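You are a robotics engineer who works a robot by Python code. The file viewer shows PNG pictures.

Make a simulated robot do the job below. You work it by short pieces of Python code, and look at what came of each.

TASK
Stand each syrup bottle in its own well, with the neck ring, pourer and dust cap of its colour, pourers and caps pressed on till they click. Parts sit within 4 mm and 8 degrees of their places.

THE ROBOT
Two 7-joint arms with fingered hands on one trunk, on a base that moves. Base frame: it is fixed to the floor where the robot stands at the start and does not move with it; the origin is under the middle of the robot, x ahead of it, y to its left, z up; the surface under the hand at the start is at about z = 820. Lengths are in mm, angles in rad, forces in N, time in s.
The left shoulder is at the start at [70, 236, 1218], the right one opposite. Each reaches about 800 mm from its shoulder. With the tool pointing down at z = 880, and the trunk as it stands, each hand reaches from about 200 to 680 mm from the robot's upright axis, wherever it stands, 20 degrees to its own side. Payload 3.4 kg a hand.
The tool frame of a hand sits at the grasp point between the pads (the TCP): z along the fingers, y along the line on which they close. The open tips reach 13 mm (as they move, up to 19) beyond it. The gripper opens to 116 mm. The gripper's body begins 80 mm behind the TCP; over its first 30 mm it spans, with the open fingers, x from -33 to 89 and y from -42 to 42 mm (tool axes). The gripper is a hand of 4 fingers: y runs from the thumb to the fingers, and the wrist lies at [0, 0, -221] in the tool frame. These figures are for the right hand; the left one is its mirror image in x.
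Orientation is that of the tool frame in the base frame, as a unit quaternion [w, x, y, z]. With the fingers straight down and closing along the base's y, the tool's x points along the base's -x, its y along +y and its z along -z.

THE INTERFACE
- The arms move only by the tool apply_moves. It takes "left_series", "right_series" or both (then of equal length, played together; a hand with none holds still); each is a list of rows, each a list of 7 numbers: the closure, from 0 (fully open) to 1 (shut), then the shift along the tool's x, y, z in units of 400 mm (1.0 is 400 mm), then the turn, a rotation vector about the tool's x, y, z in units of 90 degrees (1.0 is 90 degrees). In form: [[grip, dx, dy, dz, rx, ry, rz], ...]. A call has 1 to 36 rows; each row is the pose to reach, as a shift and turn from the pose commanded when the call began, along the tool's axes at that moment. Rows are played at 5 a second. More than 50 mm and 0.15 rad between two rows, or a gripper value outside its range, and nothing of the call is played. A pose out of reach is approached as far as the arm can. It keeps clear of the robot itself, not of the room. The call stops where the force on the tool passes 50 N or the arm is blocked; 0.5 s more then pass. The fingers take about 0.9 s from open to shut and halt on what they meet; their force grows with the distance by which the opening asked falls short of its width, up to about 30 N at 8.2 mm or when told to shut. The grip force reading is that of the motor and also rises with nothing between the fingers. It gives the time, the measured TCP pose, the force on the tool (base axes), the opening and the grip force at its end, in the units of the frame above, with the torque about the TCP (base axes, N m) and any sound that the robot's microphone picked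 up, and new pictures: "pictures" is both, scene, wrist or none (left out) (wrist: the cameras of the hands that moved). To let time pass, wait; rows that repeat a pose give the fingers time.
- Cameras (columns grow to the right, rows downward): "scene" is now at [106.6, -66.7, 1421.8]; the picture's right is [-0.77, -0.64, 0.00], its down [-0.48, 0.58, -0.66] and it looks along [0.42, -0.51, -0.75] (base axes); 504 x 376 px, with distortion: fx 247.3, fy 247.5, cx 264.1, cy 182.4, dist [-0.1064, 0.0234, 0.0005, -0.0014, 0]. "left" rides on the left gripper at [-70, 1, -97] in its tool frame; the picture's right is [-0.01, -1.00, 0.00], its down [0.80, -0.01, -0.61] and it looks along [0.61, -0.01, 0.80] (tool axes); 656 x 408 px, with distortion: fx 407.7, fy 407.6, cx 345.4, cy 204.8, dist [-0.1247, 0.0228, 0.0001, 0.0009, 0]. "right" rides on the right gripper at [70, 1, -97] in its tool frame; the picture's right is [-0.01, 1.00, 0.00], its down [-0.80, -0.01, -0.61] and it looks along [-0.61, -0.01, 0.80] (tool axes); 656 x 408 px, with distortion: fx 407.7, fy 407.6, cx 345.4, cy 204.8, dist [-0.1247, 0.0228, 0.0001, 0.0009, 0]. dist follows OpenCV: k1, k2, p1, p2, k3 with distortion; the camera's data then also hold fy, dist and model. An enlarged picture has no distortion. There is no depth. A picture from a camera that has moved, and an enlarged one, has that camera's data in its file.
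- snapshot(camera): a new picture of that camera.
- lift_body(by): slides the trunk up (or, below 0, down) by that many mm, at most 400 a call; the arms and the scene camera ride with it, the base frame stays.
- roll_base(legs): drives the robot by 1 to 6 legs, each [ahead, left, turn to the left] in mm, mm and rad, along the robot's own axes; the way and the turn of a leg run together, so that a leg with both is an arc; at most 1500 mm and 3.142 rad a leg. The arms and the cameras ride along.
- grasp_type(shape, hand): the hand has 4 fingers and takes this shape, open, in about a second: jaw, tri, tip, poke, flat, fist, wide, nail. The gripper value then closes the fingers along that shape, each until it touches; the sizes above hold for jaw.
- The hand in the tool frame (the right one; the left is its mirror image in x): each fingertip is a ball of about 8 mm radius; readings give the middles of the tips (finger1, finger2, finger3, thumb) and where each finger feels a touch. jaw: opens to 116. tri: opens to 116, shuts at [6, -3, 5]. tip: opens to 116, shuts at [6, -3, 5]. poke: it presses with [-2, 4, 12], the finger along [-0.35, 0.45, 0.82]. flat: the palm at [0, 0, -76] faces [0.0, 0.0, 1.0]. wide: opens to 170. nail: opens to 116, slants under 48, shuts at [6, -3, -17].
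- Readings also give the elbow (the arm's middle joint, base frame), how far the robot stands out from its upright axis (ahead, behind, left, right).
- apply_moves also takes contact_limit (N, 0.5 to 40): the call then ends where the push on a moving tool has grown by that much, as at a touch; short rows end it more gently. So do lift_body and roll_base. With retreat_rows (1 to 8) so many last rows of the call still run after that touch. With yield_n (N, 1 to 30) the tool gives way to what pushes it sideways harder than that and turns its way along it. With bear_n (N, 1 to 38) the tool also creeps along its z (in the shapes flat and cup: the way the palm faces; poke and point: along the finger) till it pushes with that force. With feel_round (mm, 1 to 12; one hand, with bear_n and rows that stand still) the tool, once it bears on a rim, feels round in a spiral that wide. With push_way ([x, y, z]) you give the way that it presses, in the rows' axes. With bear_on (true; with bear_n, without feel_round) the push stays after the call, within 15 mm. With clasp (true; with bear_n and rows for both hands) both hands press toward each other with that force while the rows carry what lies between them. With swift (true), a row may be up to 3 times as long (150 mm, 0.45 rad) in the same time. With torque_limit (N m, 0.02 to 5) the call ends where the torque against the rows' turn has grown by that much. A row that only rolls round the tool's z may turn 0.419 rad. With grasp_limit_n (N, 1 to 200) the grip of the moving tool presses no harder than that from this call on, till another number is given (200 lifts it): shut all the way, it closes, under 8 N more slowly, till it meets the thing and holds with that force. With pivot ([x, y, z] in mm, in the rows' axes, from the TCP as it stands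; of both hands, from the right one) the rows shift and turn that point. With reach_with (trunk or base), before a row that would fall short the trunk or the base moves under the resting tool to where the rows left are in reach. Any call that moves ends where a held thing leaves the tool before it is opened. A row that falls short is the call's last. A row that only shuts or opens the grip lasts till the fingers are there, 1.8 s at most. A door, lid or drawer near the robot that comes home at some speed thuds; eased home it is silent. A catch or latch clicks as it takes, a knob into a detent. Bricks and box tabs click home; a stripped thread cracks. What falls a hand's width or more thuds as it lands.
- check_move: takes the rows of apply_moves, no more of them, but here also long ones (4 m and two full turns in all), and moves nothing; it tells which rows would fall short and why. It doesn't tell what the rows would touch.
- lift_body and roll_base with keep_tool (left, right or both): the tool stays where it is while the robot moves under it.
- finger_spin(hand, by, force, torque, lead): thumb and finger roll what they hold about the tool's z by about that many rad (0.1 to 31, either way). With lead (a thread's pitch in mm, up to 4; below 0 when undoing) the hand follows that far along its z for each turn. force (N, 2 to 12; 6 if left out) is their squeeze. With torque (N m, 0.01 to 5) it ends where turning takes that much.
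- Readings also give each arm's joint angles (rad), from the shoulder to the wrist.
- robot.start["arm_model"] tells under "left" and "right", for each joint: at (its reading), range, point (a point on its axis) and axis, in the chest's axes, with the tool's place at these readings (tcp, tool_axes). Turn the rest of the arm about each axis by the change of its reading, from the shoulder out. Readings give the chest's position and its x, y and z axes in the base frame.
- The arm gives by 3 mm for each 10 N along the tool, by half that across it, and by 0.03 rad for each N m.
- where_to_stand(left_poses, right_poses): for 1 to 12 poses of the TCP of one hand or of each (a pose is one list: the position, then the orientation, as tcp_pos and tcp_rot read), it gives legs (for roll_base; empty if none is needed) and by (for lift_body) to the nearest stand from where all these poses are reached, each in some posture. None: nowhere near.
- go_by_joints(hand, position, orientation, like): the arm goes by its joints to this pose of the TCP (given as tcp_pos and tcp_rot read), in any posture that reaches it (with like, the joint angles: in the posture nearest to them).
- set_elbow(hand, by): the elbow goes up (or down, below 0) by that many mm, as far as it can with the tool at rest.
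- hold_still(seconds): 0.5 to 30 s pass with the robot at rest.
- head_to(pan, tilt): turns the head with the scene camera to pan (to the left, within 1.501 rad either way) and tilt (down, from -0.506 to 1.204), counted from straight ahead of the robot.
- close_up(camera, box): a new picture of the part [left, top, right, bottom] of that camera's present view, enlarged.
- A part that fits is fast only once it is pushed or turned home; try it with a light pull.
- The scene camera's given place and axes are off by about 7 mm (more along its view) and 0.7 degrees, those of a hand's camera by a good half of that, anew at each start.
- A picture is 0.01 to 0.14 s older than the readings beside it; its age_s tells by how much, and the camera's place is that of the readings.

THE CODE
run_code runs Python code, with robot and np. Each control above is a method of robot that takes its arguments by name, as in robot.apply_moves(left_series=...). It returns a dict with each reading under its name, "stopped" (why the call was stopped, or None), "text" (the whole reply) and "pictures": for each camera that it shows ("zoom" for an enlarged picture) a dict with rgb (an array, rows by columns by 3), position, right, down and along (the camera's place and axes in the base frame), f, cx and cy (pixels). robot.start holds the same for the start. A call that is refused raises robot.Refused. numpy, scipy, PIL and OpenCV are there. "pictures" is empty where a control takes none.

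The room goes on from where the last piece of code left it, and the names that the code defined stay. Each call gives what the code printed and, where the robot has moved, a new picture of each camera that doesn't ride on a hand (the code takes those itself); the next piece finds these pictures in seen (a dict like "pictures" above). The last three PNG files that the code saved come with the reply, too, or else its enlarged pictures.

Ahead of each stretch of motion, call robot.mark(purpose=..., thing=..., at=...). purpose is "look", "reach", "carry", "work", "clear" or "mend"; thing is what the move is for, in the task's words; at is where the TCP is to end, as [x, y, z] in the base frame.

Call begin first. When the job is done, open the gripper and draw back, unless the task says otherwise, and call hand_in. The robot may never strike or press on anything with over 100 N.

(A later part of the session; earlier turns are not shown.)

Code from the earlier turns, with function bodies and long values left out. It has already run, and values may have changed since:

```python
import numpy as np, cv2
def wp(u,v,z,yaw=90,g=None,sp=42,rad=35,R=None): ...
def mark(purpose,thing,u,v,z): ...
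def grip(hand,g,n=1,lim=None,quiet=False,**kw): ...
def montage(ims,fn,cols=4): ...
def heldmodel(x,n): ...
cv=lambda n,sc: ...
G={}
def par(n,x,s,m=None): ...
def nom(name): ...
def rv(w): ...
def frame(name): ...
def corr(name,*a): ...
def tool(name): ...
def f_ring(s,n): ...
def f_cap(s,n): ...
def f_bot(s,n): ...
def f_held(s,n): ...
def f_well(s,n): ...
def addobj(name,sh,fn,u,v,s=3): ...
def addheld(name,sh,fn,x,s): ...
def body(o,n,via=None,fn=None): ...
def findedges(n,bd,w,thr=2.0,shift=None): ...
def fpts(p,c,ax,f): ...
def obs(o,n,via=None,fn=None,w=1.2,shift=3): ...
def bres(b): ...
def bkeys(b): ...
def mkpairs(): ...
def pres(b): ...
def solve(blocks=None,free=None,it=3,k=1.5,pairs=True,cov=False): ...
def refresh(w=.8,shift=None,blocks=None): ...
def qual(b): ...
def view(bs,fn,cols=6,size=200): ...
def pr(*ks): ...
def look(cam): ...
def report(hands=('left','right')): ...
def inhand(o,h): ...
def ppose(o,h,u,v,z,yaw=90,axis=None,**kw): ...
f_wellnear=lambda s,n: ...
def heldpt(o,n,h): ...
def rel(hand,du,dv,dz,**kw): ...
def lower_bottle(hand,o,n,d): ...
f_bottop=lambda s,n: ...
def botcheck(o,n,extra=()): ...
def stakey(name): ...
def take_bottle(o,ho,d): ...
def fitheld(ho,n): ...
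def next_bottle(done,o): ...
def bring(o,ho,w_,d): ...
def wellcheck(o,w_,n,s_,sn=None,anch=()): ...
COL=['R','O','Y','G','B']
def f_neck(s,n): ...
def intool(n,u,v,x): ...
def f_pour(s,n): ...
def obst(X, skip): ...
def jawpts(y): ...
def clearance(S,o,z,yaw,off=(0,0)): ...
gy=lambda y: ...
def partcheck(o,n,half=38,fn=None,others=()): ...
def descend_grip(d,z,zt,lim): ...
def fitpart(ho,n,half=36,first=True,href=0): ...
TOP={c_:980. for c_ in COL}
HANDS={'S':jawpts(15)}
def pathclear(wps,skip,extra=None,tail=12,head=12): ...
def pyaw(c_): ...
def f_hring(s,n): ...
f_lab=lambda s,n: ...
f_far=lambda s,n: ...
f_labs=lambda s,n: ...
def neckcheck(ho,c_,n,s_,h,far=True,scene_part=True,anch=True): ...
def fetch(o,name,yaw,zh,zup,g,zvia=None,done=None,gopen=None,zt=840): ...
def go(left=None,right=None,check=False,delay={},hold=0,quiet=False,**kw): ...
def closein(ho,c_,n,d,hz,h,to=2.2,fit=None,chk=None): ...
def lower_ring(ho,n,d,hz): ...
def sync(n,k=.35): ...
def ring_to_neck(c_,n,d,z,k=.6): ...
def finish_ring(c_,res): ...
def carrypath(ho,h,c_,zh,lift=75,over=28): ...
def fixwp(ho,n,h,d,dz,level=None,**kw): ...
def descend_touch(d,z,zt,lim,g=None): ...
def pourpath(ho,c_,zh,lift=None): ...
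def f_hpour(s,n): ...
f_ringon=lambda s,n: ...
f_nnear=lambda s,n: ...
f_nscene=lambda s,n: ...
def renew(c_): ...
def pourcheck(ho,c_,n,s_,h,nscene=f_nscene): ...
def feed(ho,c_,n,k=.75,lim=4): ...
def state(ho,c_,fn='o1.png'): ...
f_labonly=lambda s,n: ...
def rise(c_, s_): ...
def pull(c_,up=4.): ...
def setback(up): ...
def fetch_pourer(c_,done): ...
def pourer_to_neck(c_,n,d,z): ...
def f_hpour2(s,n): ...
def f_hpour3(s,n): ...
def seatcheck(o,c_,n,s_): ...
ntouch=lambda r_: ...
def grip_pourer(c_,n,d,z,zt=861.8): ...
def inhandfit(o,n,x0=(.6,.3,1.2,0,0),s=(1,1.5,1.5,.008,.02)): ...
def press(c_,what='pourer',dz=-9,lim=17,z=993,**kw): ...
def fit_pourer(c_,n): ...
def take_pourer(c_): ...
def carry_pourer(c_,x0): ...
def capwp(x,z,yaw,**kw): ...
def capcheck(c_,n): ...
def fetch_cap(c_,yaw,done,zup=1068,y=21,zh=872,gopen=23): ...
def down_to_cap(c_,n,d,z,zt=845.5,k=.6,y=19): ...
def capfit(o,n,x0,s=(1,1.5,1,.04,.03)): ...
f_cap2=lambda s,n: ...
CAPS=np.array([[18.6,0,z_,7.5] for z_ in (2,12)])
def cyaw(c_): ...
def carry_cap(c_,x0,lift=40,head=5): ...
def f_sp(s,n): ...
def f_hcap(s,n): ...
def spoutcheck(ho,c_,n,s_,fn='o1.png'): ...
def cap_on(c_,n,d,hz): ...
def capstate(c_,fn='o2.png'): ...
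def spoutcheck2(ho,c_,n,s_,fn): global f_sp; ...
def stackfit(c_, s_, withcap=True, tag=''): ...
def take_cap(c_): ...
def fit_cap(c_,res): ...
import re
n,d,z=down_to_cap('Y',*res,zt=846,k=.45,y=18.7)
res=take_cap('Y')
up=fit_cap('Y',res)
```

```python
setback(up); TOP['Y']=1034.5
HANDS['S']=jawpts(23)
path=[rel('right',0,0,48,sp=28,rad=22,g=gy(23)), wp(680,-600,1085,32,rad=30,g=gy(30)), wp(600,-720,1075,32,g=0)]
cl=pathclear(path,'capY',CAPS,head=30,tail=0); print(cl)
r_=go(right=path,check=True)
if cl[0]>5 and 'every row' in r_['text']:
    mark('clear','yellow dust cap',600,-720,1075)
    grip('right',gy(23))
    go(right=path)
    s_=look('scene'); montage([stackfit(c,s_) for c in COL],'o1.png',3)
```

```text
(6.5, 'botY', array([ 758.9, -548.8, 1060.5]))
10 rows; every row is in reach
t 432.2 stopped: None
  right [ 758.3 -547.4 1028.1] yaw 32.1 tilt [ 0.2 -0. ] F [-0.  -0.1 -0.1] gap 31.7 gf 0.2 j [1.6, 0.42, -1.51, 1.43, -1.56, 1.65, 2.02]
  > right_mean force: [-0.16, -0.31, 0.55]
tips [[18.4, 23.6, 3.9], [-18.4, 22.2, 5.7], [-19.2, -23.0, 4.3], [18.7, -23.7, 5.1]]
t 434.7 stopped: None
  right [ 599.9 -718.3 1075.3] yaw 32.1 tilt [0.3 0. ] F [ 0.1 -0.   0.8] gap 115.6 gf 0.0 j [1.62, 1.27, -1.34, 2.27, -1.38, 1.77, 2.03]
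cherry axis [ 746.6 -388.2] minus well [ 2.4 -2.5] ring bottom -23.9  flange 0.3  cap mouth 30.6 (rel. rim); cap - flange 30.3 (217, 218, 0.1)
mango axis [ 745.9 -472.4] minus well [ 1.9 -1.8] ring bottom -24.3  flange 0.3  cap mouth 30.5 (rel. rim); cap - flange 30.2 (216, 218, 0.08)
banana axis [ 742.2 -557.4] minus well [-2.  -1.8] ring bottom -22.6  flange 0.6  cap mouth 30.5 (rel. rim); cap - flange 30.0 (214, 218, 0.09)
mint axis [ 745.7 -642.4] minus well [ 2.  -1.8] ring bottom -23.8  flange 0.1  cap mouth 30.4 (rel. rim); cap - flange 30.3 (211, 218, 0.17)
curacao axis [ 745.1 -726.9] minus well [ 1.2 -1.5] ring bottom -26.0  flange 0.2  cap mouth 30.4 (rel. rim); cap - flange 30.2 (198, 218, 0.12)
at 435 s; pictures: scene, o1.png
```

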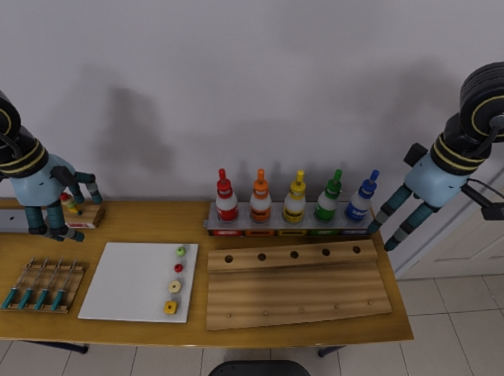

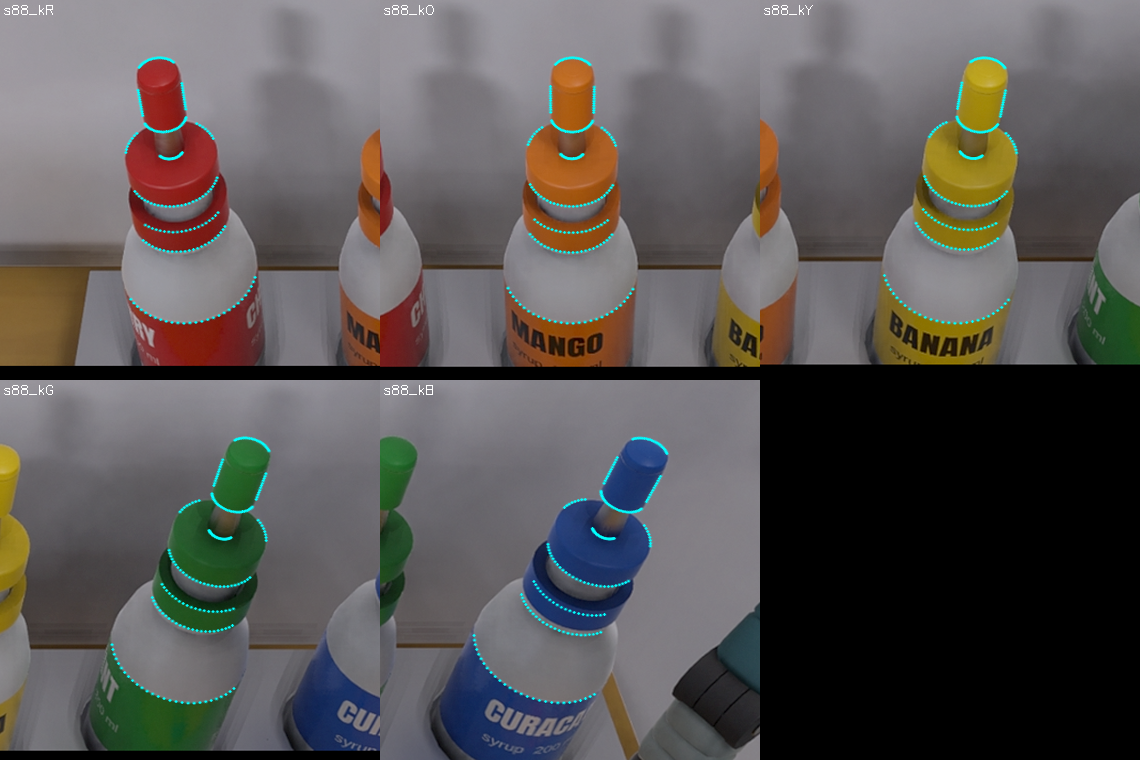

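```python
from PIL import Image
a=robot.close_up(camera='scene',box=[200,160,300,245])['pictures']['zoom']['rgb']
b=robot.close_up(camera='scene',box=[290,160,390,245])['pictures']['zoom']['rgb']
Image.fromarray(np.hstack([a,b]).astype('uint8')).save('o1.png')
r=robot.snapshot(camera='right')['pictures']['right']['rgb']
l=robot.snapshot(camera='left')['pictures']['left']['rgb']
Image.fromarray(np.hstack([l,r]).astype('uint8')).save('o2.png')
c_=robot.close_up(camera='scene',box=[345,165,390,210])['pictures']['zoom']['rgb']
d_=robot.close_up(camera='scene',box=[278,165,323,210])['pictures']['zoom']['rgb']
Image.fromarray(np.hstack([d_,c_]).astype('uint8')).save('o3.png')
print(a.shape,c_.shape)
print([k for k in G if k.startswith(('well','rack','bot','neck'))])
for k in G:
    if k.startswith(('well','neck')): print(k,G[k]['x'])
```

```text
(376, 504, 3) (376, 504, 3)
['neckR', 'neckO', 'neckY', 'neckG', 'neckB', 'neckR_147', 'neckO_148', 'neckY_149', 'neckG_150', 'neckB_151', 'neckO_156', 'neckO_160', 'neckR_185', 'neckR_189', 'neckR_193', 'neckY_210', 'neckY_214', 'neckG_230', 'neckG_234', 'neckB_247', 'neckB_251']
neckR [ 745.4 -385.1]
neckO [ 743.8 -471.1]
neckY [ 742.1 -557.2]
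neckG [ 744.9 -640.9]
neckB [ 742.9 -725.1]
neckR_147 [ 745.2 -385.2]
neckO_148 [ 743.5 -470.8]
neckY_149 [ 742.8 -556.1]
neckG_150 [ 745.1 -641.3]
neckB_151 [ 743.2 -726.1]
neckO_156 [ 743.7 -470.6]
neckO_160 [ 744.3 -470.9]
neckR_185 [ 745.2 -385. ]
neckR_189 [ 745.1 -384.9]
neckR_193 [ 745.2 -384.9]
neckY_210 [ 743.  -556.1]
neckY_214 [ 742.9 -555.9]
neckG_230 [ 745.4 -641.3]
neckG_234 [ 745.3 -641.6]
neckB_247 [ 742.9 -726. ]
neckB_251 [ 743.1 -725.7]
at 435 s; pictures: o1.png, o2.png, o3.png
```

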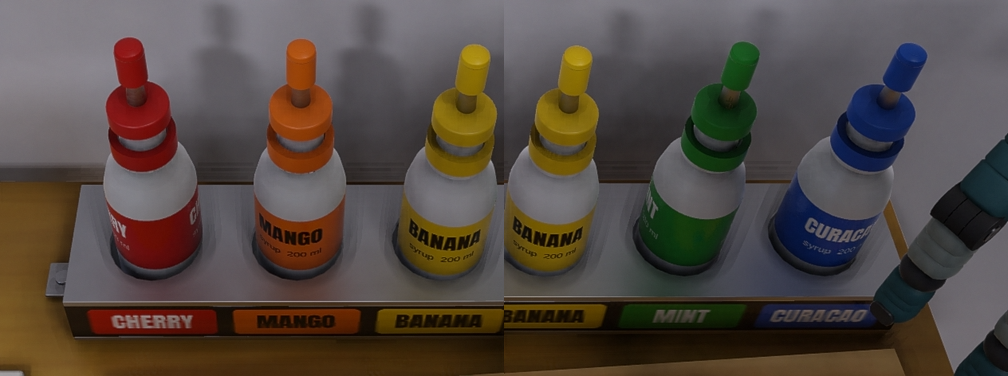

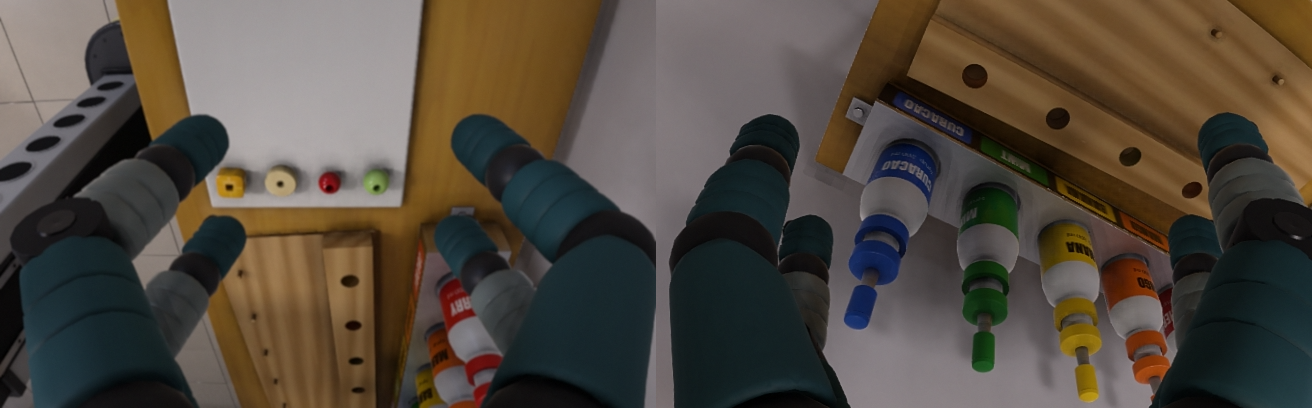

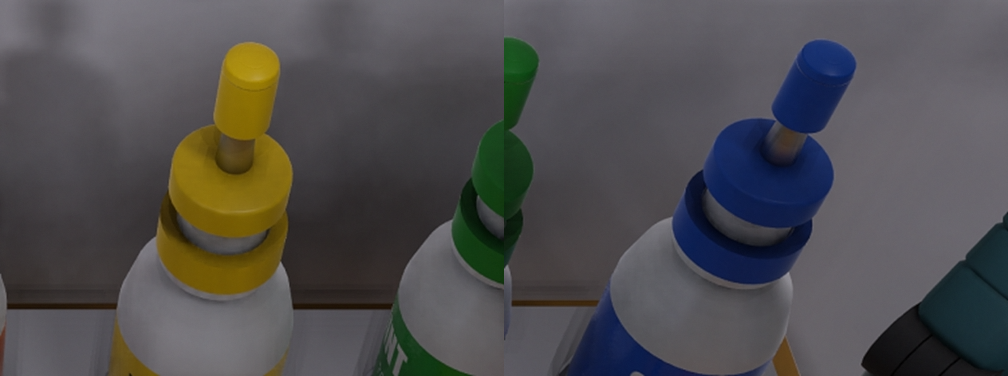

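```python
ks=[k for k in G if not k.startswith(('st_','sp','neck'))]
print(ks)
names=[n for n in globals() if not n.startswith('_') and re.search('well|rack|WELL|RACK|bot',n)]
print(names)
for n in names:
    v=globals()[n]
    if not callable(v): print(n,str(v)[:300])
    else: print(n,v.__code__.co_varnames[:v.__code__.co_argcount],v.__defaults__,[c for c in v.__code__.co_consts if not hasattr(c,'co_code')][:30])
for k in ks:
    if re.search('well|rack|rail',k): print(k,G[k]['x'])
```

```text
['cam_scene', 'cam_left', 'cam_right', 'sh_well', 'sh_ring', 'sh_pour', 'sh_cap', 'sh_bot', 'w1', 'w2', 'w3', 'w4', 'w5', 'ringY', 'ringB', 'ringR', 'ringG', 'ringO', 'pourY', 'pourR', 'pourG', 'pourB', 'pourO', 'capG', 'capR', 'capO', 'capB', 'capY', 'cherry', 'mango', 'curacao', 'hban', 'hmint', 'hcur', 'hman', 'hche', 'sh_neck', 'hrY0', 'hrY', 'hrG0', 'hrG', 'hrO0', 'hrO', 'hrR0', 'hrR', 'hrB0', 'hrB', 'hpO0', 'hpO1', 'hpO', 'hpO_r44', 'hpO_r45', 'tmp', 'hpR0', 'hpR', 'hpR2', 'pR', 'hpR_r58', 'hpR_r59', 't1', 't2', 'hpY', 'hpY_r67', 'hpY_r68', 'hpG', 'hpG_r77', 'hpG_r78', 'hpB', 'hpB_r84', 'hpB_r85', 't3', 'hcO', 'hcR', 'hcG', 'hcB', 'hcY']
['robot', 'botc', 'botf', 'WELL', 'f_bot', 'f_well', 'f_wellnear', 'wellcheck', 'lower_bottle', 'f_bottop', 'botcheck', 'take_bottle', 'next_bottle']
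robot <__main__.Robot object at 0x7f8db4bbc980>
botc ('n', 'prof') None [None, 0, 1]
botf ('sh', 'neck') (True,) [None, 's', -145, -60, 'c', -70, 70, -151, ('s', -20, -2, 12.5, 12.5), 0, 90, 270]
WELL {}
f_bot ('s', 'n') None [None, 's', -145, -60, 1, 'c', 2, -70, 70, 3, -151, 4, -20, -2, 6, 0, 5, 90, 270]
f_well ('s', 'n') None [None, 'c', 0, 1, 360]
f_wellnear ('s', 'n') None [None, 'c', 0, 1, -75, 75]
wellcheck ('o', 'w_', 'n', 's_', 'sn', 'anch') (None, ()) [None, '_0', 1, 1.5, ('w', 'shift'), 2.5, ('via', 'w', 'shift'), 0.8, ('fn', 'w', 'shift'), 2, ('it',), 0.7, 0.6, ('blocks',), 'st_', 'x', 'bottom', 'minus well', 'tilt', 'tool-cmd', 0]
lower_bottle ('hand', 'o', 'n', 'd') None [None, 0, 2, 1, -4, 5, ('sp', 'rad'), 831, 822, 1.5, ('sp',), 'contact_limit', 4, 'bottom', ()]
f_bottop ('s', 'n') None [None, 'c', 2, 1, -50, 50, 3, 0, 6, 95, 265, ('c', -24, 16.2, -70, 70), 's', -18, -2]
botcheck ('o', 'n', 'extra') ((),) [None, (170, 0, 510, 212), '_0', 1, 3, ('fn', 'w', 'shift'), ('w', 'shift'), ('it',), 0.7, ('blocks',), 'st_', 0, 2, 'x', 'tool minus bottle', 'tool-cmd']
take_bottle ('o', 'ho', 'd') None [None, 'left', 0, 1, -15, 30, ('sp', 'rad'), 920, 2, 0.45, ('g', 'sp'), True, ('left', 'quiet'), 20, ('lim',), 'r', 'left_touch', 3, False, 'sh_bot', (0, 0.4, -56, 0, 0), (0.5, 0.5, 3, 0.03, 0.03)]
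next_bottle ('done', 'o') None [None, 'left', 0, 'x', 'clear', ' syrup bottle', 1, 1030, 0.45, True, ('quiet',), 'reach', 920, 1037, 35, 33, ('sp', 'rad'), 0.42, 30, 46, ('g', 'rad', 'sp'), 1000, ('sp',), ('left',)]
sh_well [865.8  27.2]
at 435 s; pictures: none, as the robot has not moved
```

```python
print('well',G['sh_well']['x'],'bottle',G['sh_bot']['x'])
for k in ['w1','w2','w3','w4','w5']: print(k,G[k]['x'])
rc=robot.close_up(camera='right',box=[180,110,380,300])['pictures']['zoom']['rgb']
rd=robot.close_up(camera='right',box=[350,190,540,380])['pictures']['zoom']['rgb']
Image.fromarray(np.hstack([rc,rd]).astype('uint8')).save('o1.png')
import os,glob
print(sorted(glob.glob('*.png'))[:40])
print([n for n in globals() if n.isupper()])
```

```text
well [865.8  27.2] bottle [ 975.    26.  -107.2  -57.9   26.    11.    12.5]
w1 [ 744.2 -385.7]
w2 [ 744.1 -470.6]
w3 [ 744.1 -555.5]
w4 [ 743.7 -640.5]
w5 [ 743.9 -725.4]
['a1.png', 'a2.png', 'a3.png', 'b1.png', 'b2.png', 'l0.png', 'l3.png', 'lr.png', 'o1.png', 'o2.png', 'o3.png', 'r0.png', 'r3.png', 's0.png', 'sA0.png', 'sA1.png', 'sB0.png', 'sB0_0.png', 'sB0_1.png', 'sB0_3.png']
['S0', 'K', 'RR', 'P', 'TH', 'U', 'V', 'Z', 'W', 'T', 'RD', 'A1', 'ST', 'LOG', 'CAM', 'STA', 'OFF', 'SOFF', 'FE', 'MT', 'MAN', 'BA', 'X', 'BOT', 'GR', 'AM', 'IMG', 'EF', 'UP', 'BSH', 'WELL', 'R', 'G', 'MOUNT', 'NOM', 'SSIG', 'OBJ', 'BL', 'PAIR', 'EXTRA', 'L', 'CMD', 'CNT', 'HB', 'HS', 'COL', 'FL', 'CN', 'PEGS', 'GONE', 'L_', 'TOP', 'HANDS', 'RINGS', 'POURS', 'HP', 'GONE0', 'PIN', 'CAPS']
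at 435 s; pictures: o1.png
```

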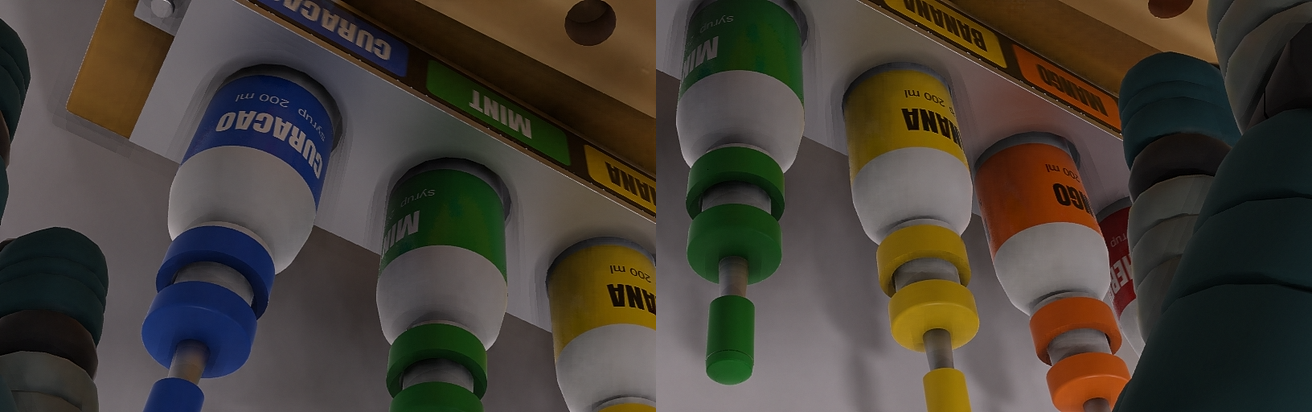

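```python
now=robot.snapshot(camera='scene')['pictures']['scene']['rgb']
ims=[np.array(Image.open(f).convert('RGB').resize((756,564))) for f in ('sB0.png',)]
ims.append(np.array(Image.fromarray(now.astype('uint8')).resize((756,564))))
Image.fromarray(np.hstack(ims)).save('o1.png')
```

```text
at 435 s; pictures: o1.png
```

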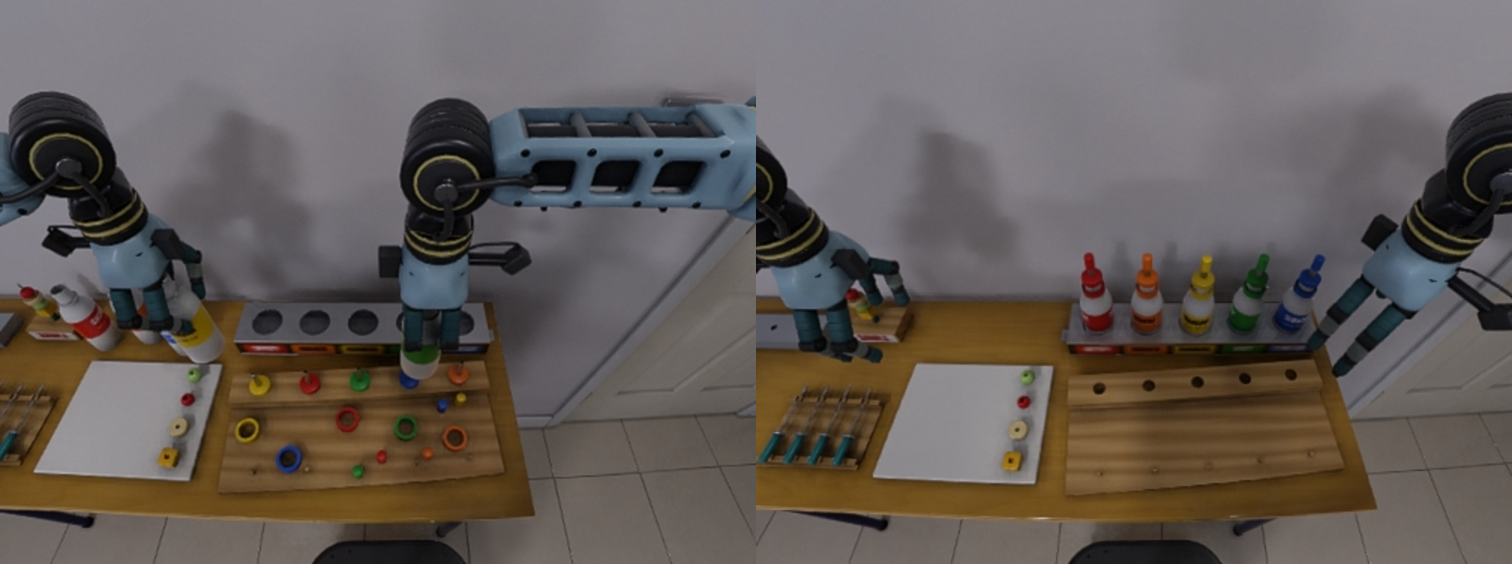

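Request:
hand_in()

```text
Handed in.
```

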